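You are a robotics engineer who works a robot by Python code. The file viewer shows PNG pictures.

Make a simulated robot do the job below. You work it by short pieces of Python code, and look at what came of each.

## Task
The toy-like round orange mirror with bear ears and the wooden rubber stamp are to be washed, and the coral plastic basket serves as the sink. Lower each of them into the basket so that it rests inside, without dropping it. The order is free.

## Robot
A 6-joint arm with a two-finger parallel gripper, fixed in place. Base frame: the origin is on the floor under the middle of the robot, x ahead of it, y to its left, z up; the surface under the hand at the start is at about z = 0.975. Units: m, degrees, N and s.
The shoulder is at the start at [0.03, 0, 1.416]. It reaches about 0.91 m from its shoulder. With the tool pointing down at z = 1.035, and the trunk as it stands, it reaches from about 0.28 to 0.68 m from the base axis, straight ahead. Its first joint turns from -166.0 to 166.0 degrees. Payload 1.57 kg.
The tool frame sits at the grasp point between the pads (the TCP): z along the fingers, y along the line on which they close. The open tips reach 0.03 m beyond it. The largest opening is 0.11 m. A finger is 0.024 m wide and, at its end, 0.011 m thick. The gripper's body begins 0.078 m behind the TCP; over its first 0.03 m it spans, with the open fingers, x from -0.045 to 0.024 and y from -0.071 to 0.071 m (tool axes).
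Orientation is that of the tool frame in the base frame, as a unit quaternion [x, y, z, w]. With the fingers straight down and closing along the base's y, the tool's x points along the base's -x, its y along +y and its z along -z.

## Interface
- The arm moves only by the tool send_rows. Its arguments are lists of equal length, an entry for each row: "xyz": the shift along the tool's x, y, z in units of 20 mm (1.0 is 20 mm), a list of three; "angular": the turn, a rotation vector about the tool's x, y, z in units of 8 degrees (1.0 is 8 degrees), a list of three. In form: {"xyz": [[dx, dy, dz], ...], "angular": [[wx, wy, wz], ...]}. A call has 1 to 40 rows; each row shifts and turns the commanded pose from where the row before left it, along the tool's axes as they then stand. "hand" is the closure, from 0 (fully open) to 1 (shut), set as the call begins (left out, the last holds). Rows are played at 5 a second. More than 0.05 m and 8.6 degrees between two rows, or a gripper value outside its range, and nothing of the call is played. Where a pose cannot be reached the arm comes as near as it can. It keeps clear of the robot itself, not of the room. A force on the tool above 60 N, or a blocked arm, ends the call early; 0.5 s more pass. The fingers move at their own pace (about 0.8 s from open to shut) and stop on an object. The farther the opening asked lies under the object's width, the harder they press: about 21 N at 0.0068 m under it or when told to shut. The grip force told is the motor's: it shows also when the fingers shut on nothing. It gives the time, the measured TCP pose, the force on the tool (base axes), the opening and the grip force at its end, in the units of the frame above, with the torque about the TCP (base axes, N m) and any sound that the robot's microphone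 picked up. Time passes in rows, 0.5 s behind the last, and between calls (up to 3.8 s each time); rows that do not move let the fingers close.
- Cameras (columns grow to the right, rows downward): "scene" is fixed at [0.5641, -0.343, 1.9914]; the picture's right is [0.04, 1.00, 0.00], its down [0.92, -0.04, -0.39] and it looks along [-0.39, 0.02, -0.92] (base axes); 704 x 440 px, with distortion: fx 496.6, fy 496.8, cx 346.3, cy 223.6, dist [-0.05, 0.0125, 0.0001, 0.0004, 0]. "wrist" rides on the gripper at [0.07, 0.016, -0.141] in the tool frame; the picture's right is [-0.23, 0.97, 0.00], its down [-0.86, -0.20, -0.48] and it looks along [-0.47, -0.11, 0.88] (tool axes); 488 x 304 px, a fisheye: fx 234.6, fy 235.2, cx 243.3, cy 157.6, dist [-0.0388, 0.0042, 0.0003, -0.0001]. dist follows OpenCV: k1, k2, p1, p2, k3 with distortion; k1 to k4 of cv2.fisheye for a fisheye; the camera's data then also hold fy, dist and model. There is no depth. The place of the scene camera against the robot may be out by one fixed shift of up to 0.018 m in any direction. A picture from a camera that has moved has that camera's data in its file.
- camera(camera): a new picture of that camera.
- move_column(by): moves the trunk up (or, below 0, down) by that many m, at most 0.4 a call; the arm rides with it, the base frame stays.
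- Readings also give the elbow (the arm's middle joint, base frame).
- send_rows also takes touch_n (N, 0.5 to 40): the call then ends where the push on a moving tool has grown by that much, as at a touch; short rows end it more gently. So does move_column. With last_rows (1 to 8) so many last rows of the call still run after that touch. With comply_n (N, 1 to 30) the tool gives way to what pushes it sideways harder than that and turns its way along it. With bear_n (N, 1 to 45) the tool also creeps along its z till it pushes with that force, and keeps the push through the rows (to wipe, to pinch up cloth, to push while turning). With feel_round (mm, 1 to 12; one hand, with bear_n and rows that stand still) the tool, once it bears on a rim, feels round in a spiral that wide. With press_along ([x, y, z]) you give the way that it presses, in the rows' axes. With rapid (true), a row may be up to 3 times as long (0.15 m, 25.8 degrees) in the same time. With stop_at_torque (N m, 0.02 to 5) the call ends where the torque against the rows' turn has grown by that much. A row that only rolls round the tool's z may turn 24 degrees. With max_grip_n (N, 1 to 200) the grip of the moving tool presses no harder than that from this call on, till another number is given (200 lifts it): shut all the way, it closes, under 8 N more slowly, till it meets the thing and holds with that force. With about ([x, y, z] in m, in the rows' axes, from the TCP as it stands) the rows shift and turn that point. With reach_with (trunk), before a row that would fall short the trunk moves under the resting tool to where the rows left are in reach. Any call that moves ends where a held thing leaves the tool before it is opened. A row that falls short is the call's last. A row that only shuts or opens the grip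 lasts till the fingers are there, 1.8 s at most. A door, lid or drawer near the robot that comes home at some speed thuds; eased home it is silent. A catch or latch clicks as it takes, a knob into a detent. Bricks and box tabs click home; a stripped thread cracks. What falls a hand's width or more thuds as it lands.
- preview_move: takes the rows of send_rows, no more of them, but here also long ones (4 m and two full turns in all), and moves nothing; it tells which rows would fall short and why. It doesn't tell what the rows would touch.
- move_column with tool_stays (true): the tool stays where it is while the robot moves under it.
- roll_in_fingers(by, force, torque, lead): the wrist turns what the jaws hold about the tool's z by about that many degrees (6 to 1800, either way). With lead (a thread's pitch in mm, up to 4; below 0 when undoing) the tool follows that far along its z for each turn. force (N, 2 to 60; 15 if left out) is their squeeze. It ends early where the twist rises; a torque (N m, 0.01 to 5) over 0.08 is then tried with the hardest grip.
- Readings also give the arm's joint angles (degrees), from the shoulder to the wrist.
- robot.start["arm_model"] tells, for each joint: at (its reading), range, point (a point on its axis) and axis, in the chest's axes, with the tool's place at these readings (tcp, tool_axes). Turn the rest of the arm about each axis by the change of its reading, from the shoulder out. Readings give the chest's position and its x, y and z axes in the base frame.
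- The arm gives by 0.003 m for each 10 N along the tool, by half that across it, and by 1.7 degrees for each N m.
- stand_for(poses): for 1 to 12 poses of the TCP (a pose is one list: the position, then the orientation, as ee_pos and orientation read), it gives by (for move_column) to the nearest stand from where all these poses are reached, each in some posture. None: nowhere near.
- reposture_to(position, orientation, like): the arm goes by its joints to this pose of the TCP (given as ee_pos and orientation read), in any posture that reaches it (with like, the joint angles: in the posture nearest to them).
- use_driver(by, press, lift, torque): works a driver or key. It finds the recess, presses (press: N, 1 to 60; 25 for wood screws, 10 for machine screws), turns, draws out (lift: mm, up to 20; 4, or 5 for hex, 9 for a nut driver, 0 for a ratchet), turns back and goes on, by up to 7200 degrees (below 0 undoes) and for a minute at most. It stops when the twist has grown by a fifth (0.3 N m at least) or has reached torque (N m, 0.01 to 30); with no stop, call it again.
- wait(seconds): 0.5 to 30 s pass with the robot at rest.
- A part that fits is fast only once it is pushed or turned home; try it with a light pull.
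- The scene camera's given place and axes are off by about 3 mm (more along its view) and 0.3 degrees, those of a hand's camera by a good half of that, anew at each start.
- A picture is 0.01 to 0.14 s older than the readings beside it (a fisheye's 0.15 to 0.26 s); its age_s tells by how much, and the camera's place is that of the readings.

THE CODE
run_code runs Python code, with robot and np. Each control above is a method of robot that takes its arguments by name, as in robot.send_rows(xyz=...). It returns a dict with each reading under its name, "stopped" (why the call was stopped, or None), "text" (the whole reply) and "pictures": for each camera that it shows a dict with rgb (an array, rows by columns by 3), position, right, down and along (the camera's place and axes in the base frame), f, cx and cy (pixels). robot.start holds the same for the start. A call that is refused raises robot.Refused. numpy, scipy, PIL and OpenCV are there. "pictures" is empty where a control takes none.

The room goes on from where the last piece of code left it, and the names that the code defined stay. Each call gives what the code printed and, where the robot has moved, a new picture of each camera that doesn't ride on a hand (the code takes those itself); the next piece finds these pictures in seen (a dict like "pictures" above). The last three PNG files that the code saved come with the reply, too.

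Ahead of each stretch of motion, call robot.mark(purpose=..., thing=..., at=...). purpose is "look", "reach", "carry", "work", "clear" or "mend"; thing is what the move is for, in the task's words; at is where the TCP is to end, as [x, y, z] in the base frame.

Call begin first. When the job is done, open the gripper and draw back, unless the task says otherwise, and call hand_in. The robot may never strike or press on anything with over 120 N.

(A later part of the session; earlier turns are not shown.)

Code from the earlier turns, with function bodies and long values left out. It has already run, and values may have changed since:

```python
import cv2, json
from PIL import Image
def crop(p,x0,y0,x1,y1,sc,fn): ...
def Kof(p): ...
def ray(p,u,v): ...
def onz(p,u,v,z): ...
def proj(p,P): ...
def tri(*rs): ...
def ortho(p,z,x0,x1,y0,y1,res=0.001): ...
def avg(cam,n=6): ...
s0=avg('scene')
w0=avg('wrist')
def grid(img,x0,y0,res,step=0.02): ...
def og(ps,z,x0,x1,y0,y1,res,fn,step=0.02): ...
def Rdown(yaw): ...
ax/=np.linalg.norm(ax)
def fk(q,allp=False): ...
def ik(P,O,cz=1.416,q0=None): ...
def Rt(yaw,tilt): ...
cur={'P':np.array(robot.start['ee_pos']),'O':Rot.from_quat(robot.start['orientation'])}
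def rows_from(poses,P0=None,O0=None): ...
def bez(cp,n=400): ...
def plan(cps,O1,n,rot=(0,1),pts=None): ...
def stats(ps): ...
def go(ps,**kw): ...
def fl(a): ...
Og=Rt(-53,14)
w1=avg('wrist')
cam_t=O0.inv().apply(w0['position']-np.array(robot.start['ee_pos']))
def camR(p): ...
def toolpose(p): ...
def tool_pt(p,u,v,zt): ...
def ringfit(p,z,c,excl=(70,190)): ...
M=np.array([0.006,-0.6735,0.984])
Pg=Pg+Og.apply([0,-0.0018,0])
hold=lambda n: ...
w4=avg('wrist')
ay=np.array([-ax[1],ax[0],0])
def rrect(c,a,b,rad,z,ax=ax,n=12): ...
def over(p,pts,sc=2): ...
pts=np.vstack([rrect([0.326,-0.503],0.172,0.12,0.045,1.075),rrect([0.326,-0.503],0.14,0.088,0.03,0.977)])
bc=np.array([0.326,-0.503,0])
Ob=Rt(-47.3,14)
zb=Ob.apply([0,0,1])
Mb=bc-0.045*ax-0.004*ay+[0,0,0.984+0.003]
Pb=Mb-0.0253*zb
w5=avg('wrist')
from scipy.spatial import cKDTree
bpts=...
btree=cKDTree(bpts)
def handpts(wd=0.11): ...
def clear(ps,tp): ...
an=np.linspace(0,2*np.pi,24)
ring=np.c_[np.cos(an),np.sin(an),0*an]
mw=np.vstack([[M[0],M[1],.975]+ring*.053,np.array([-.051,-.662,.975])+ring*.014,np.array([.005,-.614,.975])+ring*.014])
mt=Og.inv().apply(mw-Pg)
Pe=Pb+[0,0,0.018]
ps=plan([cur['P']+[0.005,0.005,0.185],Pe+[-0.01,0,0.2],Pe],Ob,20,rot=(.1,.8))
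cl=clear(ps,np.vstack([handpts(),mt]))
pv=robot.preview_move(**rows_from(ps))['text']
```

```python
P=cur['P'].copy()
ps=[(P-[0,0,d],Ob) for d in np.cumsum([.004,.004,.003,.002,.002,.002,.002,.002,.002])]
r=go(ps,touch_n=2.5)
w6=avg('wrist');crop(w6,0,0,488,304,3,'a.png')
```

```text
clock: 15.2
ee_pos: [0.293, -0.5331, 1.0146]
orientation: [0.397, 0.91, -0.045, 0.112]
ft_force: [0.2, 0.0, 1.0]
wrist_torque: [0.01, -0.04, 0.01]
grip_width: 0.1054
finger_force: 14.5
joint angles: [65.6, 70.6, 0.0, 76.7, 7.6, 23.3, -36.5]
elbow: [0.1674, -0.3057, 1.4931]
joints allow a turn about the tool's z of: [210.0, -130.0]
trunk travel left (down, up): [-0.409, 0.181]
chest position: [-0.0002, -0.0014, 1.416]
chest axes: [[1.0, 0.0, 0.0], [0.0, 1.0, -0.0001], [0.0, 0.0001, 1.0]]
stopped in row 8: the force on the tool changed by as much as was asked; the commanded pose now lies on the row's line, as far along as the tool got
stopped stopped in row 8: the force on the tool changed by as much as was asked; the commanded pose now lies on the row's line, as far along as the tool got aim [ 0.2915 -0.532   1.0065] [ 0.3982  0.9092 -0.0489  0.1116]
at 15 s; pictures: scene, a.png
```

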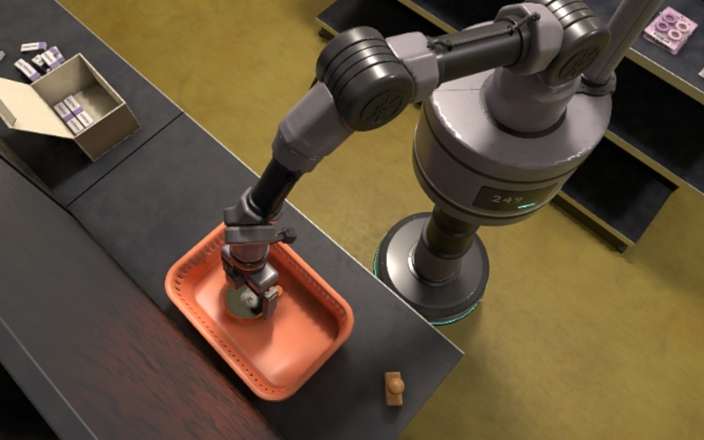

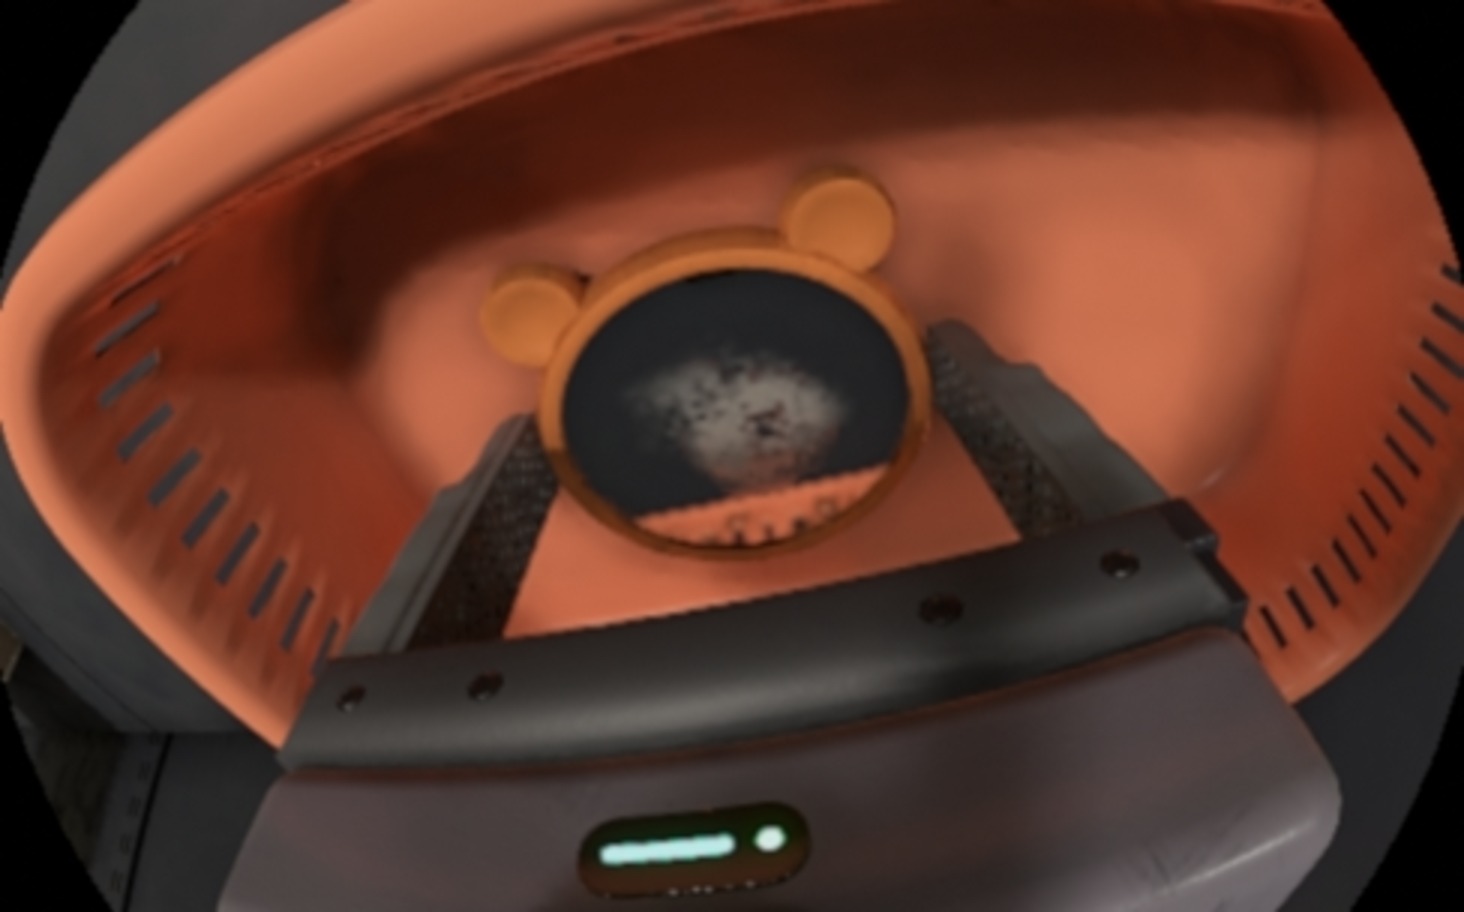

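```python
cur['P']=np.array([0.2915,-0.532,1.014]);cur['O']=Ob
Pu=cur['P']-0.04*zb
robot.mark(purpose='clear',thing='round orange mirror with bear ears',at=fl(Pu))
r=go(hold(3)+plan([Pu],Ob,5),hand=0)
w7=avg('wrist');crop(w7,0,0,488,304,2,'a.png')
S=onz(s0,360+408/12-.5,355+405/12-.5,0.995)+[0.004,-0.001,0];print(S)
Os=Rdown(-47.3);Ps=np.array([S[0],S[1],1.125])
ps=plan([cur['P']+[0,0.02,0.15],Ps+[-0.03,-0.04,0.1],Ps],Os,16,rot=(.1,.9))
cl=clear(ps,np.vstack([handpts(),handpts(0.06)]));print(stats(ps),cl,[round(p[0][2],3) for p in ps])
pv=robot.preview_move(**rows_from(ps))['text'];print(pv)
if r['grip_width']>0.109 and not r['stopped'] and cl.min()>0.025 and 'every row' in pv:
    robot.mark(purpose='reach',thing='wooden rubber stamp',at=fl([S[0],S[1],1.045]))
    r=go(ps,hand=0.42)
    w8=avg('wrist');crop(w8,0,0,488,304,3,'b.png')
```

```text
clock: 17.4
ee_pos: [0.2869, -0.5247, 1.0524]
orientation: [0.397, 0.91, -0.045, 0.112]
ft_force: [-0.2, -0.2, -1.0]
wrist_torque: [0.01, -0.03, 0.03]
grip_width: 0.11
finger_force: 0.1
joint angles: [65.9, 64.2, 0.0, 82.6, 7.3, 23.9, -36.8]
elbow: [0.1623, -0.2975, 1.5346]
joints allow a turn about the tool's z of: [210.0, -130.0]
trunk travel left (down, up): [-0.409, 0.181]
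chest position: [-0.0002, -0.0014, 1.416]
chest axes: [[1.0, 0.0, 0.0], [0.0, 1.0, 0.0], [0.0, 0.0, 1.0]]
stopped None aim [ 0.2849 -0.5249  1.0528] [ 0.3982  0.9092 -0.0489  0.1116]
[ 0.4906 -0.2499  0.995 ]
(np.float64(0.03969211205717224), np.float64(1.6320800781250007)) [0.0337 0.038  0.0473 0.0638 0.0762 0.0743 0.0682 0.0752 0.0816 0.0808
 0.0735 0.0639 0.0593 0.0593 0.0604 0.061 ] [np.float64(1.058), np.float64(1.071), np.float64(1.09), np.float64(1.114), np.float64(1.137), np.float64(1.156), np.float64(1.171), np.float64(1.181), np.float64(1.186), np.float64(1.185), np.float64(1.179), np.float64(1.168), np.float64(1.155), np.float64(1.14), np.float64(1.129), np.float64(1.125)]
every row is in reach
clock: 20.9
ee_pos: [0.4909, -0.2508, 1.1239]
orientation: [0.402, 0.916, -0.001, 0.003]
ft_force: [0.5, 0.2, 0.6]
wrist_torque: [0.03, 0.03, 0.0]
grip_width: 0.064
finger_force: 0.1
joint angles: [28.5, 53.4, 0.0, 87.9, -11.5, 44.5, 7.3]
elbow: [0.2905, -0.1439, 1.5924]
joints allow a turn about the tool's z of: [160.0, -180.0]
trunk travel left (down, up): [-0.409, 0.181]
chest position: [-0.0002, -0.0015, 1.416]
chest axes: [[1.0, 0.0, 0.0], [0.0, 1.0, 0.0], [0.0, 0.0, 1.0]]
stopped None aim [ 0.4906 -0.2499  1.125 ] [ 0.4011  0.916   0.     -0.    ]
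at 21 s; pictures: scene, a.png, b.png
```

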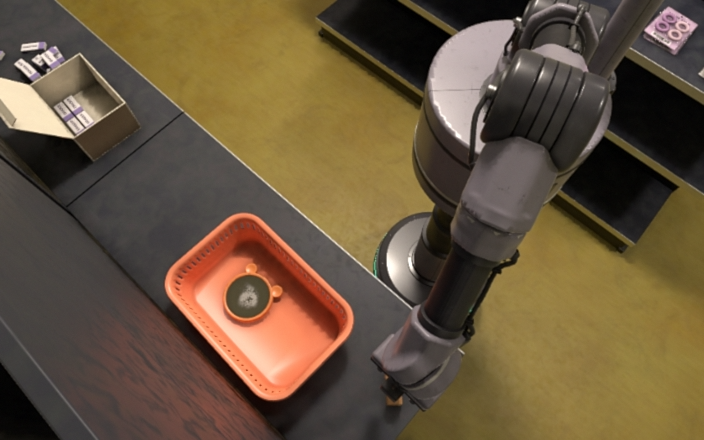

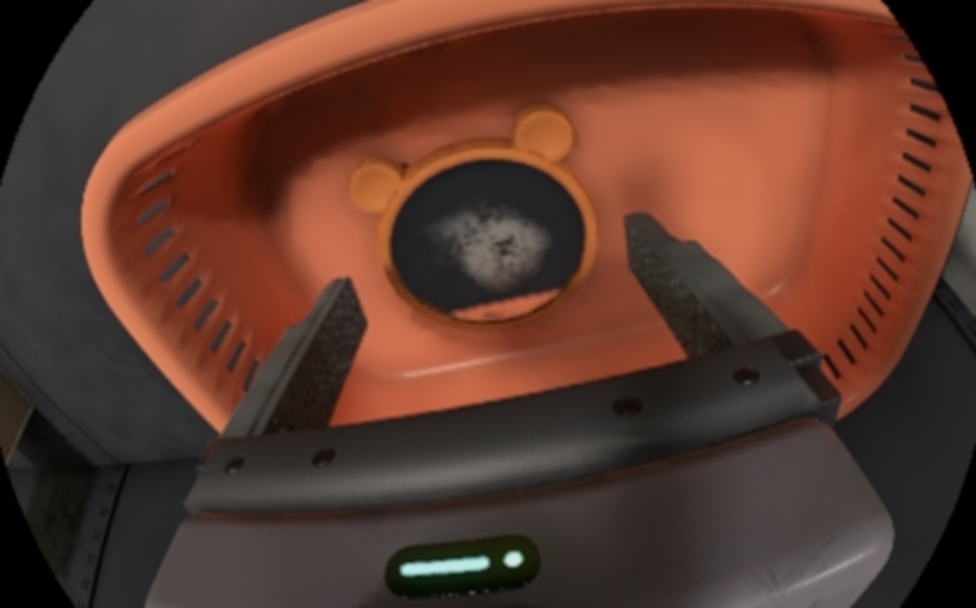

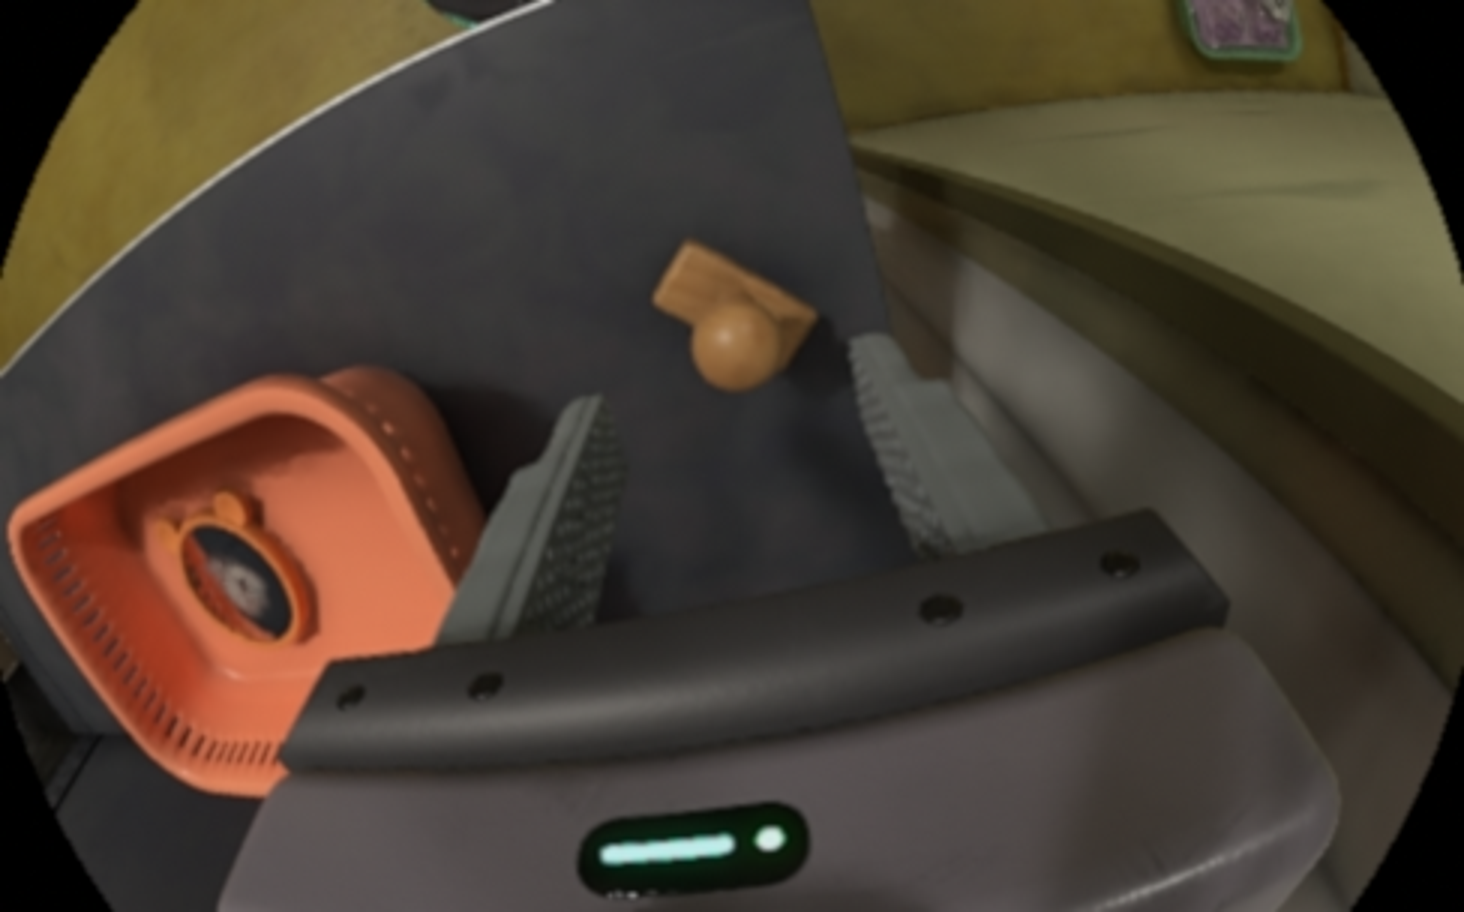

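```python
crop(w8,205,65,290,145,10,'a.png')
ss=dict(s0);ss['position']=s0['position']+[0.005,-0.001,-0.003]
kb=ray(w8,736/3-.5,347/3-.5)
X,e=tri(kb,ray(ss,360+435/12-.5,355+378/12-.5));print('knob',X,e,'dia',np.linalg.norm(X-w8['position'])*88/3/234.6, 'scene dia',(X-ss['position'])@ss['along']*195/12/496.6)
for z in [1.03,1.04,1.05]: print(onz(w8,736/3-.5,347/3-.5,z))
for a,b in [((654,299),(303,210)),((693,250),(483,208)),((816,320),(513,600))]:
    print(tri(ray(w8,a[0]/3-.5,a[1]/3-.5),ray(ss,360+b[0]/12-.5,355+b[1]/12-.5)))
og([ss,w0,w8],0.995,0.43,0.56,-0.31,-0.2,0.00025,'b.png')
```

```text
knob [ 0.4933 -0.2504  1.0498] [0.0010449366871769328, 0.0010449366871769096] dia 0.028344543869648183 scene dia 0.02927473579996464
[ 0.4976 -0.2555  1.03  ]
[ 0.4959 -0.2527  1.04  ]
[ 0.4941 -0.2498  1.05  ]
(array([ 0.4633, -0.2641,  0.997 ]), [0.002319076653552165, 0.0023190766535520738])
(array([ 0.4663, -0.2366,  1.014 ]), [0.002613350141786235, 0.0026133501417861123])
(array([ 0.5227, -0.2373,  1.0072]), [7.095090463578191e-05, 7.095090463558484e-05])
at 21 s; pictures: a.png, b.png
```

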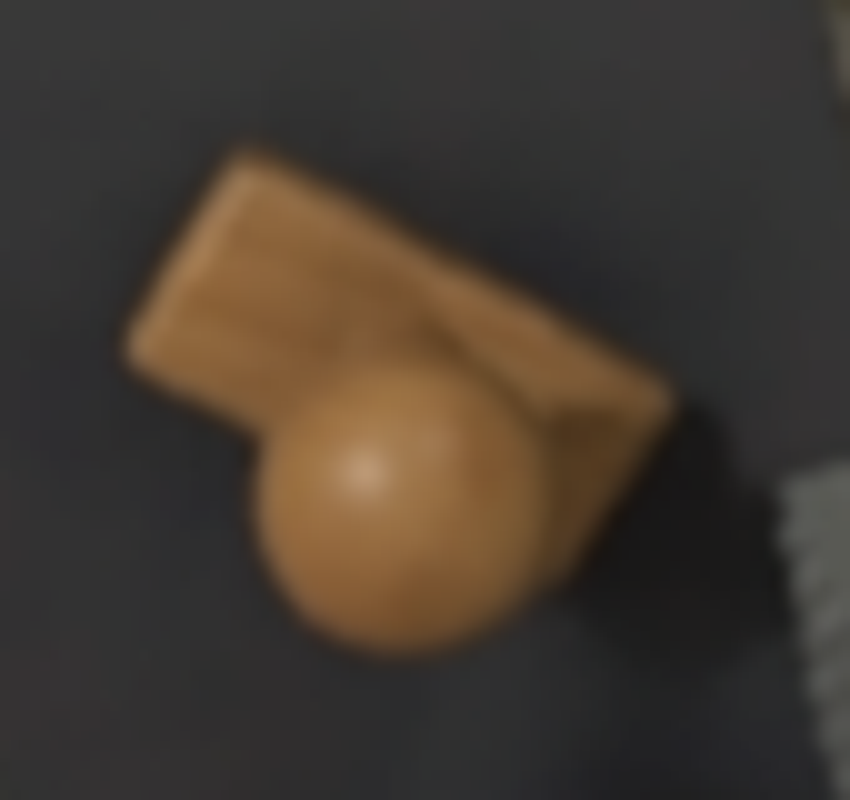

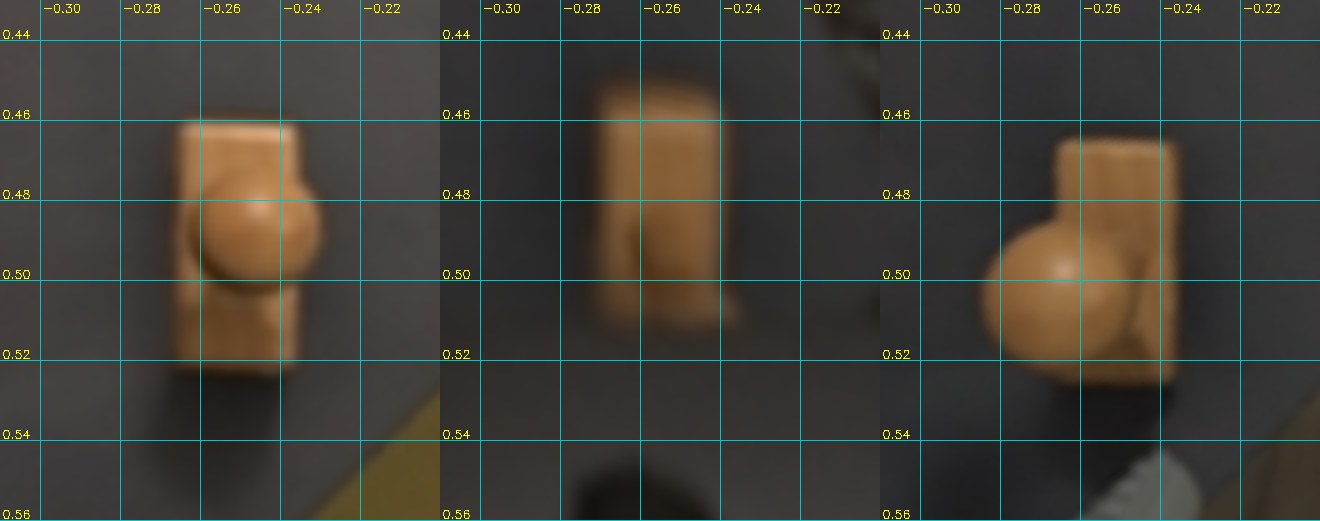

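```python
Pk=np.array([0.4935,-0.251,1.049])
robot.mark(purpose='reach',thing='wooden rubber stamp',at=fl(Pk))
r=go(plan([Pk+[0,0,0.04],Pk],Os,7))
w9=avg('wrist');crop(w9,160,50,330,200,6,'a.png')
```

```text
clock: 22.7
ee_pos: [0.4958, -0.2494, 1.0477]
orientation: [0.401, 0.916, 0.0, 0.002]
ft_force: [-0.2, -1.1, -0.3]
wrist_torque: [0.02, 0.0, -0.01]
grip_width: 0.064
finger_force: 0.0
joint angles: [28.4, 63.5, 0.0, 83.2, -9.7, 38.2, 9.1]
elbow: [0.3153, -0.1524, 1.5367]
joints allow a turn about the tool's z of: [160.0, -180.0]
trunk travel left (down, up): [-0.409, 0.181]
chest position: [-0.0002, -0.0015, 1.416]
chest axes: [[1.0, 0.0, 0.0], [0.0, 1.0, 0.0], [0.0, 0.0, 1.0]]
stopped None aim [ 0.4935 -0.251   1.049 ] [0.4011 0.916  0.     0.    ]
at 23 s; pictures: scene, a.png
```

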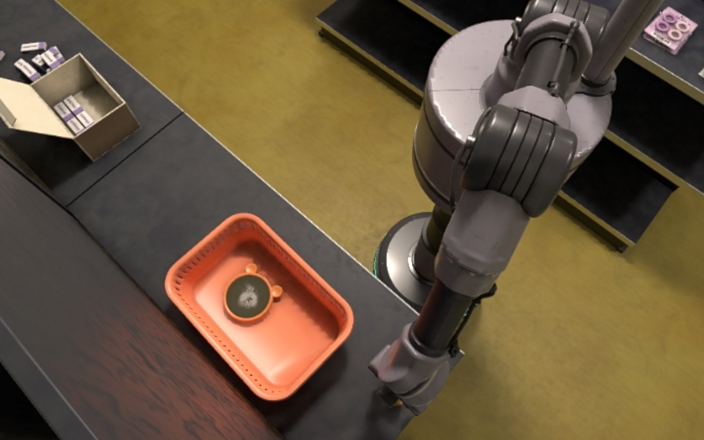

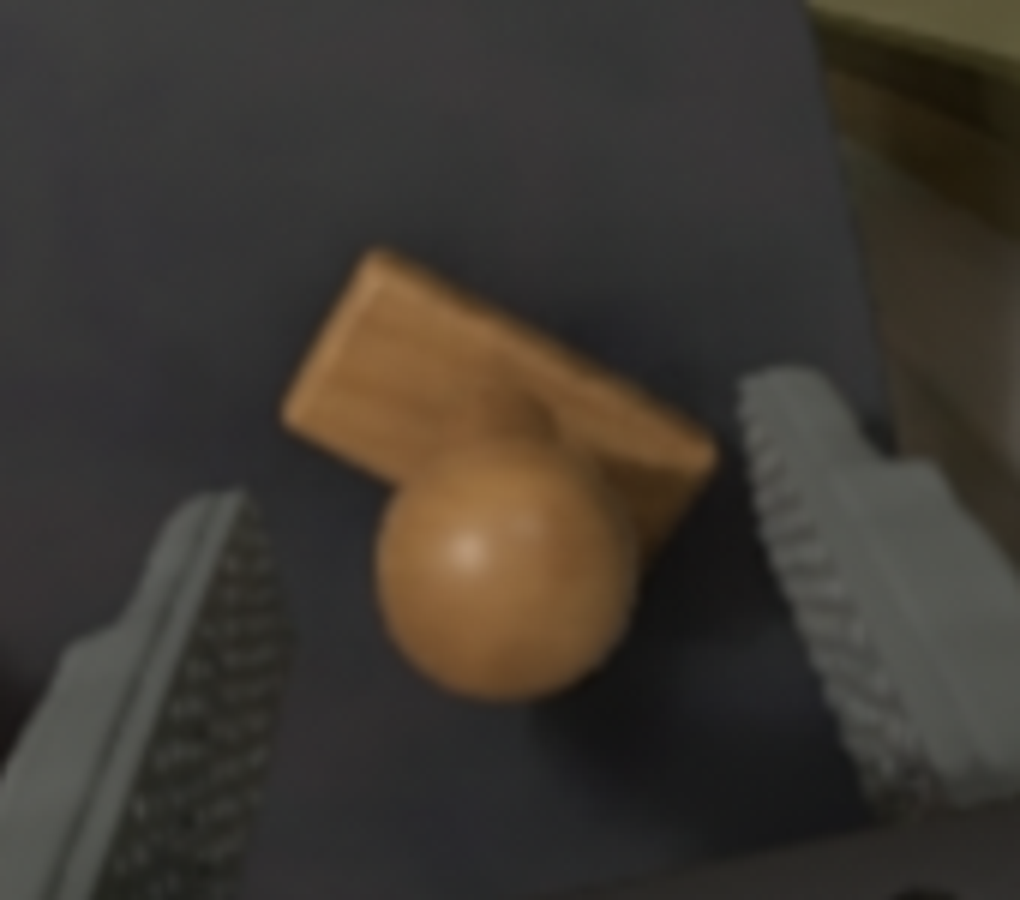

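```python
uv=(160+507/6-.5,50+570/6-.5)
print(tri(kb,ray(w9,*uv)))
kt=tool_pt(w9,*uv,0.008);print(kt, 'dia',np.linalg.norm(kt-cam_t)*263/6/234.6)
d=np.array([kt[0]+0.002,kt[1]-0.0008,0]);print(d)
if np.linalg.norm(d)<0.007:
    Pk=cur['P']+Os.apply(d)
    robot.mark(purpose='reach',thing='wooden rubber stamp',at=fl(Pk))
    r=go([(Pk,Os)]*5,hand=1,max_grip_n=16)
    w10=avg('wrist');crop(w10,160,50,330,200,6,'a.png')
```

```text
(array([ 0.5004, -0.2592,  1.0166]), [0.0004484454044124613, 0.00044844540441234574])
[-0.0003  0.0011  0.008 ] dia 0.030854776248497976
[0.0017 0.0003 0.    ]
clock: 24.1
ee_pos: [0.4938, -0.25, 1.0498]
orientation: [0.401, 0.916, 0.0, 0.003]
ft_force: [0.5, -0.8, 0.0]
mean force: [0.18, 0.14, 0.02]
wrist_torque: [0.01, -0.04, 0.0]
grip_width: 0.0304
finger_force: 13.8
joint angles: [28.3, 63.2, 0.0, 84.0, -9.6, 37.7, 9.3]
elbow: [0.3139, -0.1527, 1.537]
joints allow a turn about the tool's z of: [160.0, -180.0]
trunk travel left (down, up): [-0.409, 0.181]
chest position: [-0.0003, -0.0015, 1.416]
chest axes: [[1.0, 0.0, 0.0001], [0.0, 1.0, 0.0], [-0.0001, 0.0, 1.0]]
stopped None aim [ 0.4925 -0.2495  1.049 ] [0.4011 0.916  0.     0.    ]
at 24 s; pictures: scene, a.png
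```

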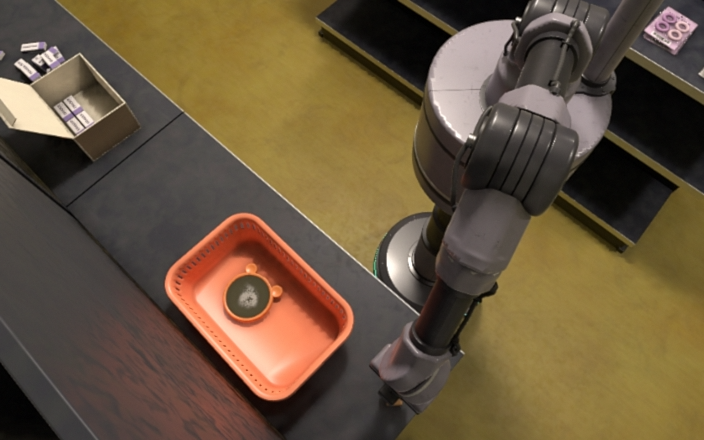

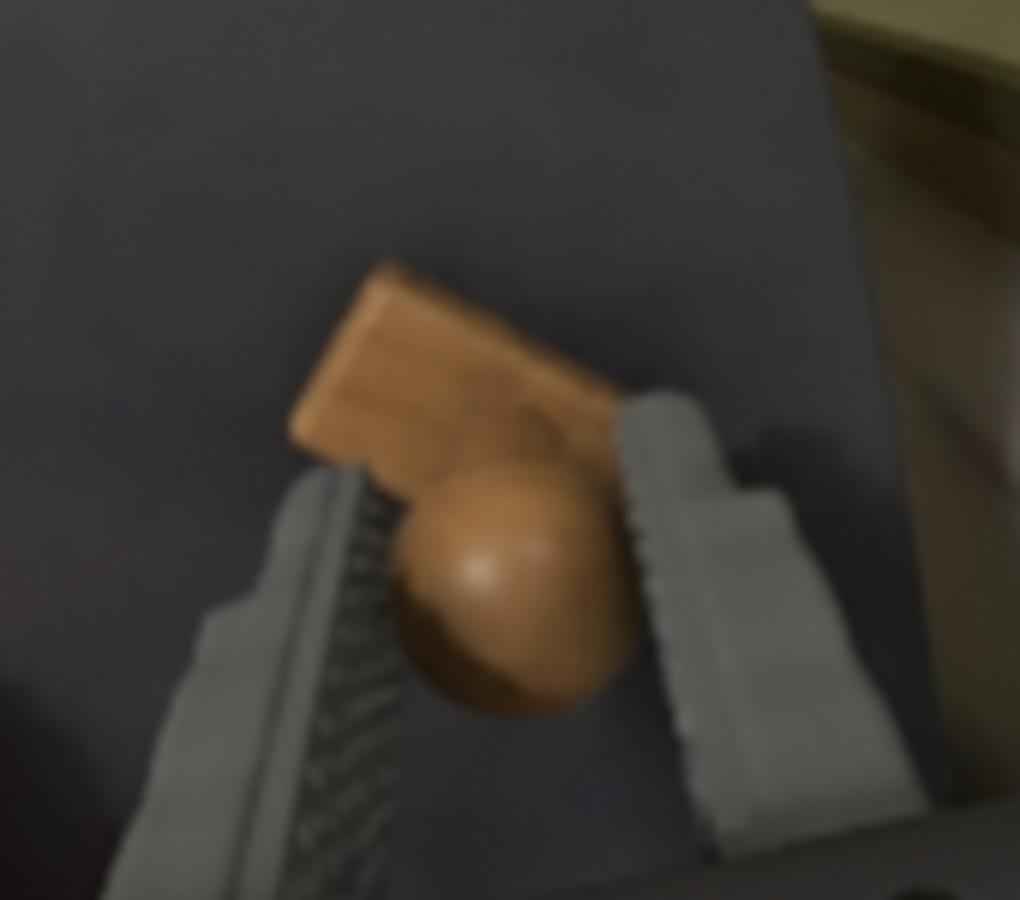

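```python
Pq=bc+0.072*ax+[0,0,1.055];Pe=Pq+[0,0,0.014]
st=Os.inv().apply(np.array([[x,y,-.075] for x in np.linspace(-.031,.031,5) for y in(-.015,.015)]))
ps=plan([cur['P']+[0,0,0.2],Pe+[0,0,0.21],Pe],Os,19)
cl=clear(ps,np.vstack([handpts(0.031),st]));print(stats(ps),cl,max(p[0][2] for p in ps))
pv=robot.preview_move(**rows_from(ps))['text'];print(pv)
if cl.min()>0.025 and 'every row' in pv:
    robot.mark(purpose='carry',thing='wooden rubber stamp',at=fl(Pq))
    r=go(ps)
    w11=avg('wrist');crop(w11,0,0,488,304,3,'a.png')
```

```text
(np.float64(0.03390459345113954), np.float64(0.0)) [0.079  0.086  0.0972 0.094  0.0881 0.0721 0.0591 0.0539 0.0584 0.0634
 0.0568 0.0404 0.03   0.0356 0.0388 0.0395 0.0385 0.0376 0.0371] 1.2133022808630392
every row is in reach
clock: 28.4
ee_pos: [0.3804, -0.4551, 1.0692]
orientation: [0.401, 0.916, -0.001, 0.003]
ft_force: [0.0, -0.4, -0.6]
wrist_torque: [0.02, -0.01, -0.06]
grip_width: 0.03
finger_force: 14.0
joint angles: [52.4, 66.6, 0.0, 70.3, -12.9, 49.9, -18.3]
elbow: [0.2323, -0.2619, 1.5169]
joints allow a turn about the tool's z of: [190.0, -150.0]
trunk travel left (down, up): [-0.409, 0.181]
chest position: [-0.0002, -0.0014, 1.416]
chest axes: [[1.0, 0.0, 0.0], [0.0, 1.0, 0.0], [0.0, 0.0, 1.0]]
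stopped None aim [ 0.3789 -0.4542  1.069 ] [0.4011 0.916  0.     0.    ]
at 28 s; pictures: scene, a.png
```

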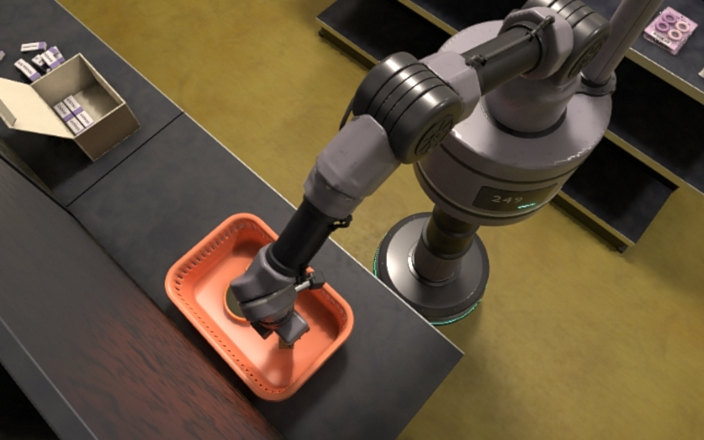

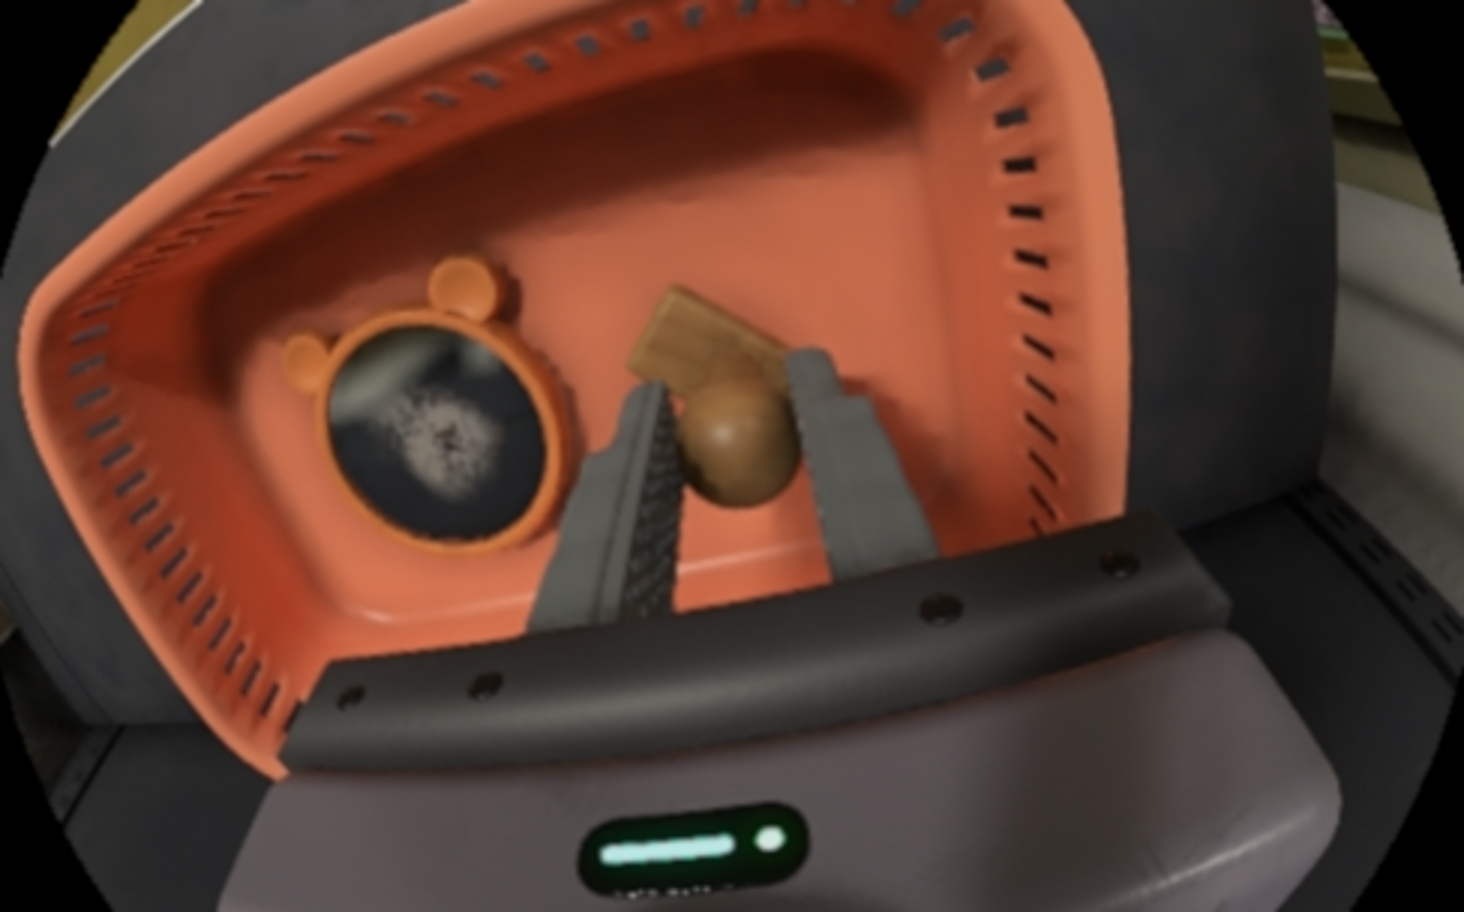

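```python
P=cur['P'].copy()
ps=[(P-[0,0,d],Os) for d in np.cumsum([.004,.004,.003,.002,.002,.002,.002,.002])]
r=go(ps,touch_n=2.5)
w12=avg('wrist');crop(w12,0,0,488,304,3,'a.png')
```

```text
clock: 30.3
ee_pos: [0.3812, -0.4534, 1.053]
orientation: [0.401, 0.916, 0.0, 0.003]
ft_force: [0.8, -0.5, -0.1]
wrist_torque: [0.03, -0.01, 0.01]
grip_width: 0.03
finger_force: 15.2
joint angles: [52.4, 68.9, 0.0, 68.8, -12.6, 48.9, -18.0]
elbow: [0.2313, -0.2631, 1.506]
joints allow a turn about the tool's z of: [190.0, -150.0]
trunk travel left (down, up): [-0.409, 0.181]
chest position: [-0.0002, -0.0015, 1.416]
chest axes: [[1.0, 0.0, 0.0], [0.0, 1.0, 0.0], [0.0, 0.0, 1.0]]
stopped in row 7: the force on the tool changed by as much as was asked; the commanded pose now lies on the row's line, as far along as the tool got
stopped stopped in row 7: the force on the tool changed by as much as was asked; the commanded pose now lies on the row's line, as far along as the tool got aim [ 0.3789 -0.4542  1.048 ] [0.4011 0.916  0.     0.    ]
at 30 s; pictures: scene, a.png
```

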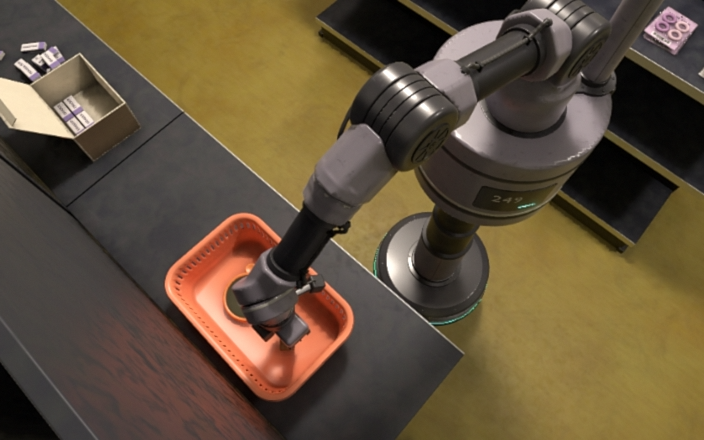

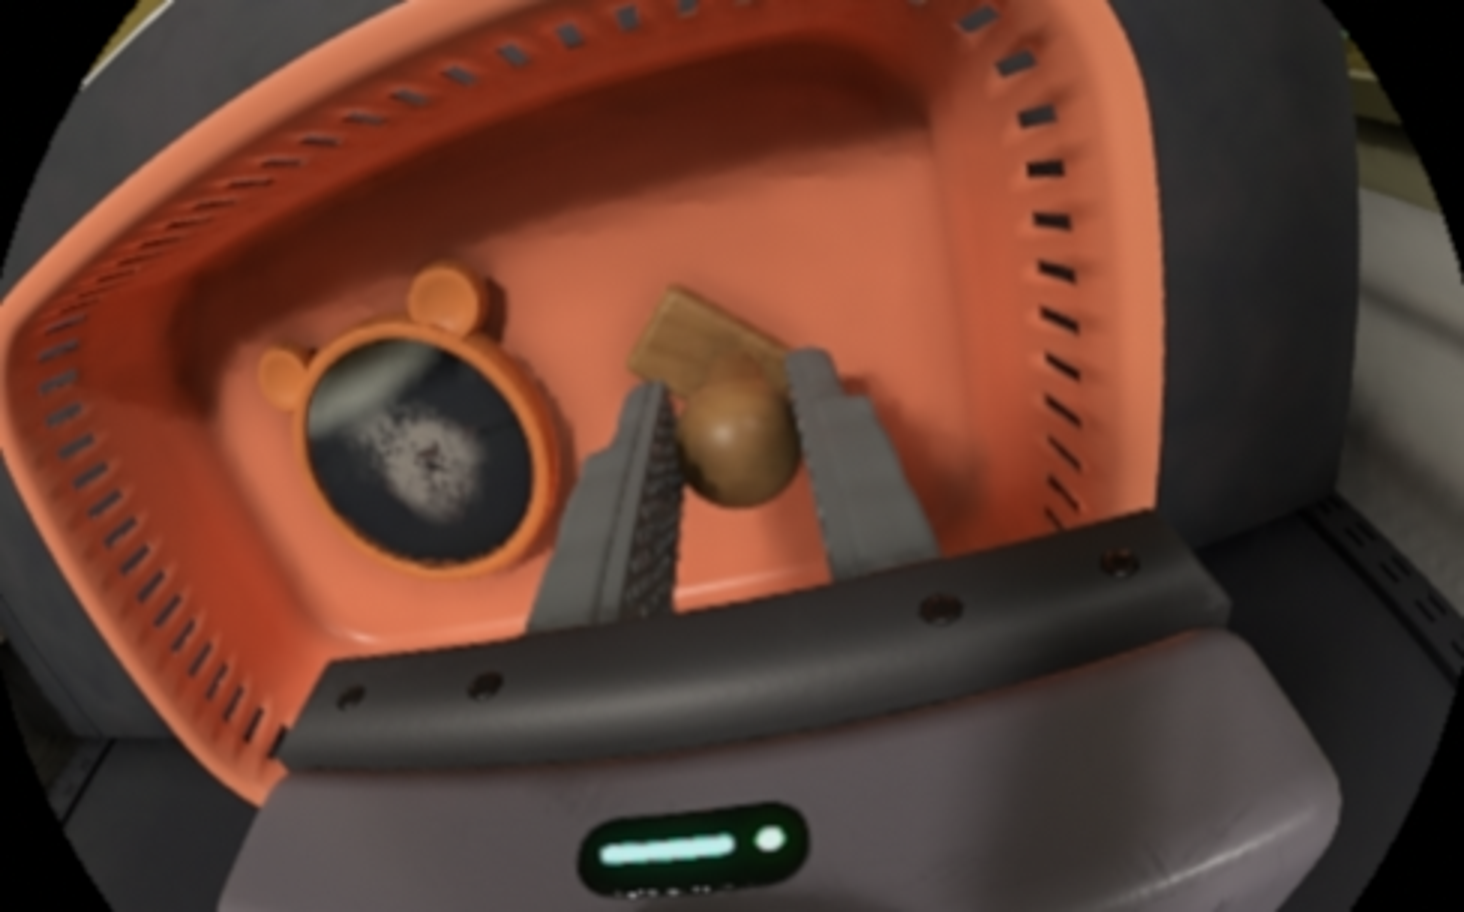

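```python
cur['P']=np.array([0.3789,-0.4542,1.053]);cur['O']=Os
Pf=np.array([0.345,-0.41,1.25])
robot.mark(purpose='clear',thing='wooden rubber stamp',at=fl(Pf))
r=go(hold(4)+plan([cur['P']+[0,0,0.1],cur['P']+[0,0,0.16],Pf],Os,11),hand=0.2)
w13=avg('wrist');crop(w13,0,0,488,304,3,'a.png')
s1=avg('scene');Image.fromarray(np.hstack([s0['rgb'][190:420,150:420],s1['rgb'][190:420,150:420]])).resize((1620,690),Image.BICUBIC).save('b.png')
```

```text
clock: 34.5
ee_pos: [0.3465, -0.4087, 1.2504]
orientation: [0.402, 0.916, -0.001, 0.004]
ft_force: [0.3, -0.6, 0.5]
wrist_torque: [0.0, 0.0, -0.02]
grip_width: 0.088
finger_force: 0.0
joint angles: [52.3, 39.0, 0.0, 89.3, -15.9, 60.1, -21.2]
elbow: [0.1788, -0.1937, 1.6607]
joints allow a turn about the tool's z of: [190.0, -150.0]
trunk travel left (down, up): [-0.409, 0.181]
chest position: [-0.0001, -0.0015, 1.416]
chest axes: [[1.0, 0.0, 0.0], [0.0, 1.0, 0.0], [0.0, 0.0, 1.0]]
stopped None aim [ 0.345 -0.41   1.25 ] [0.4011 0.916  0.     0.    ]
at 34 s; pictures: scene, a.png, b.png
```

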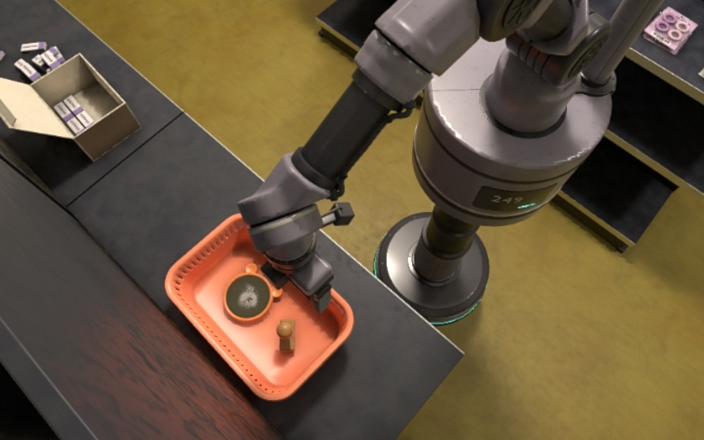

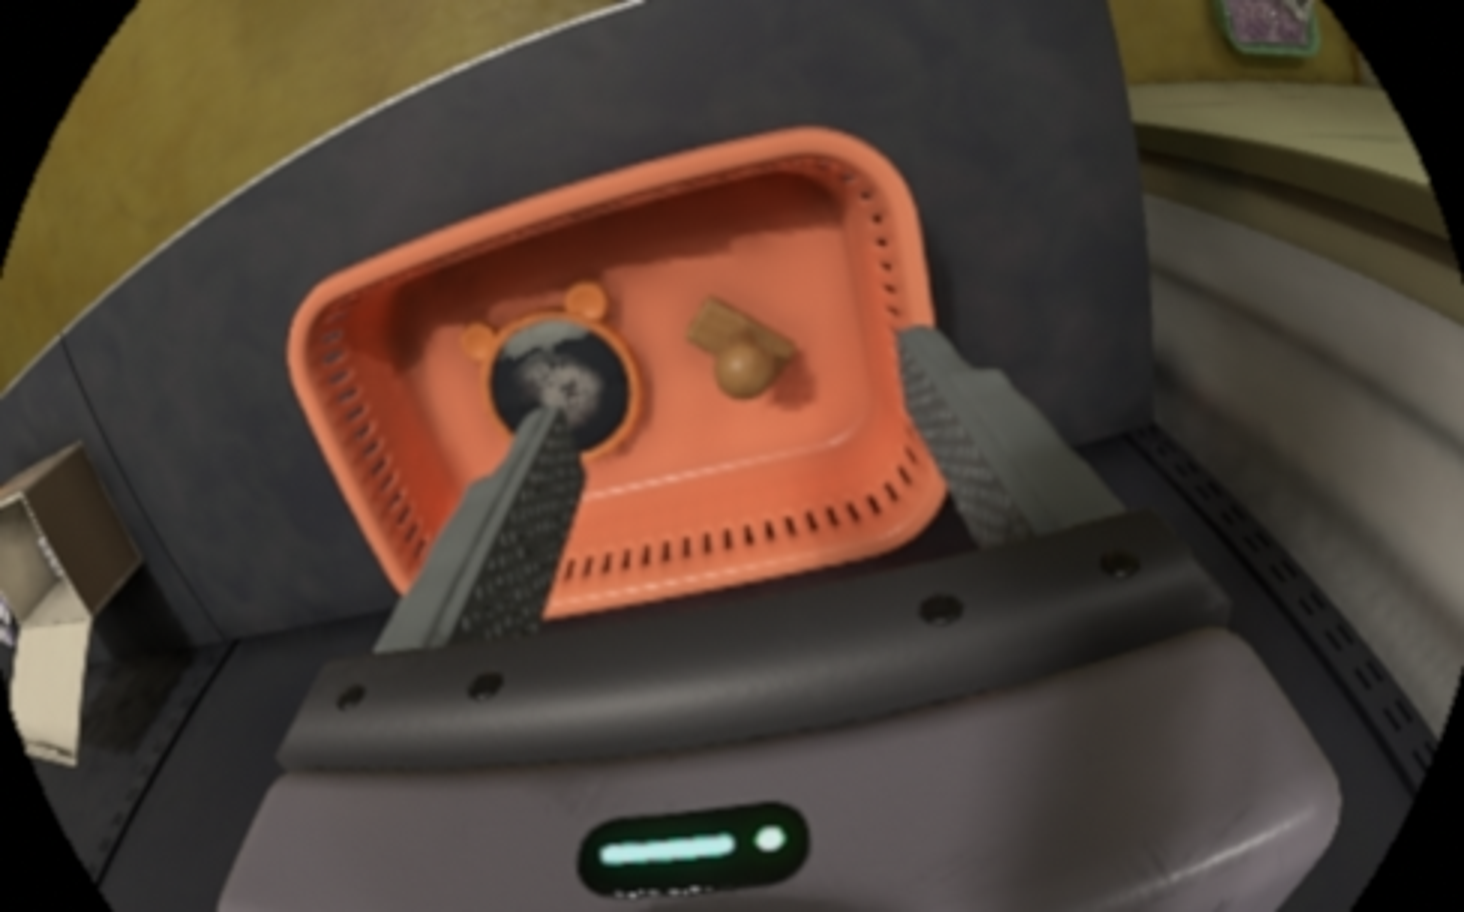

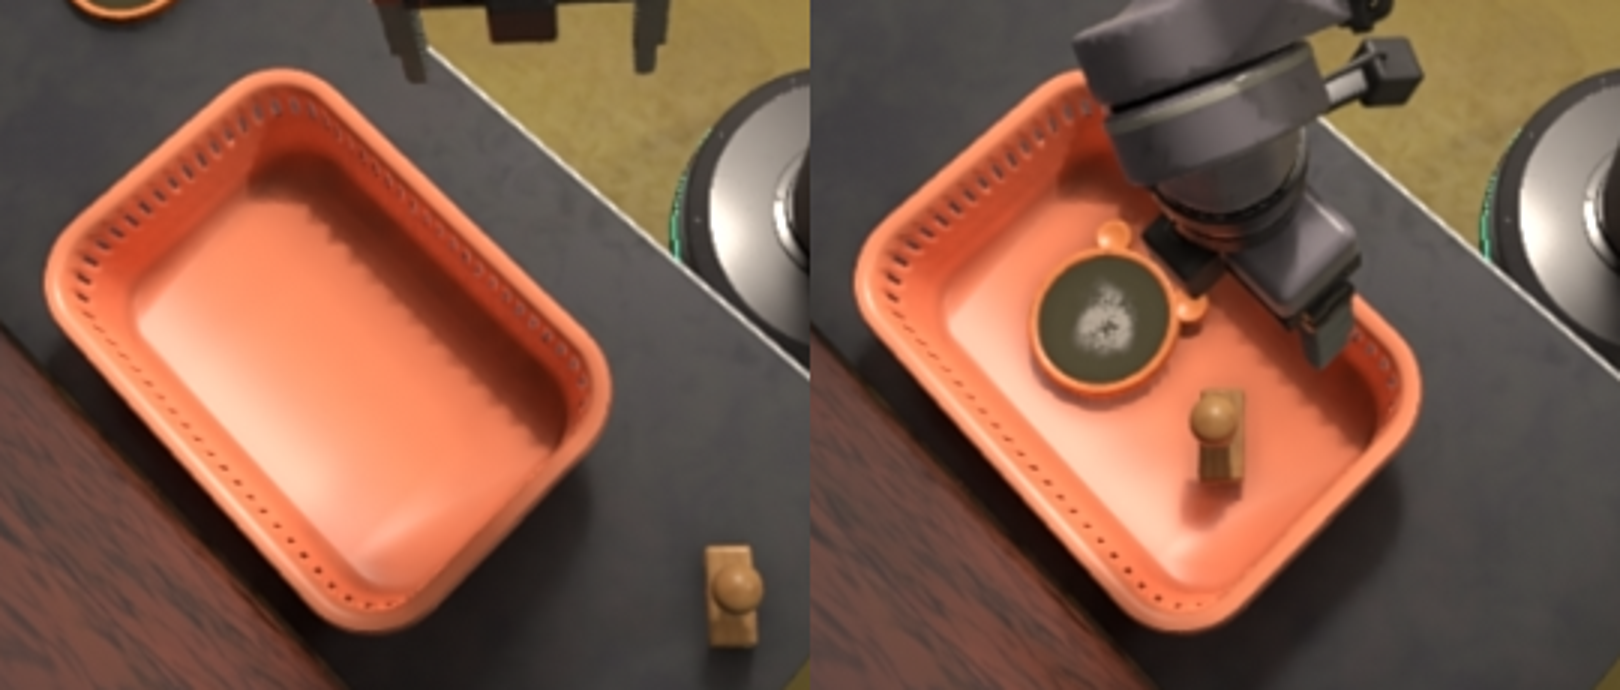

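Request:
hand_in()

```text
Handed in.
```

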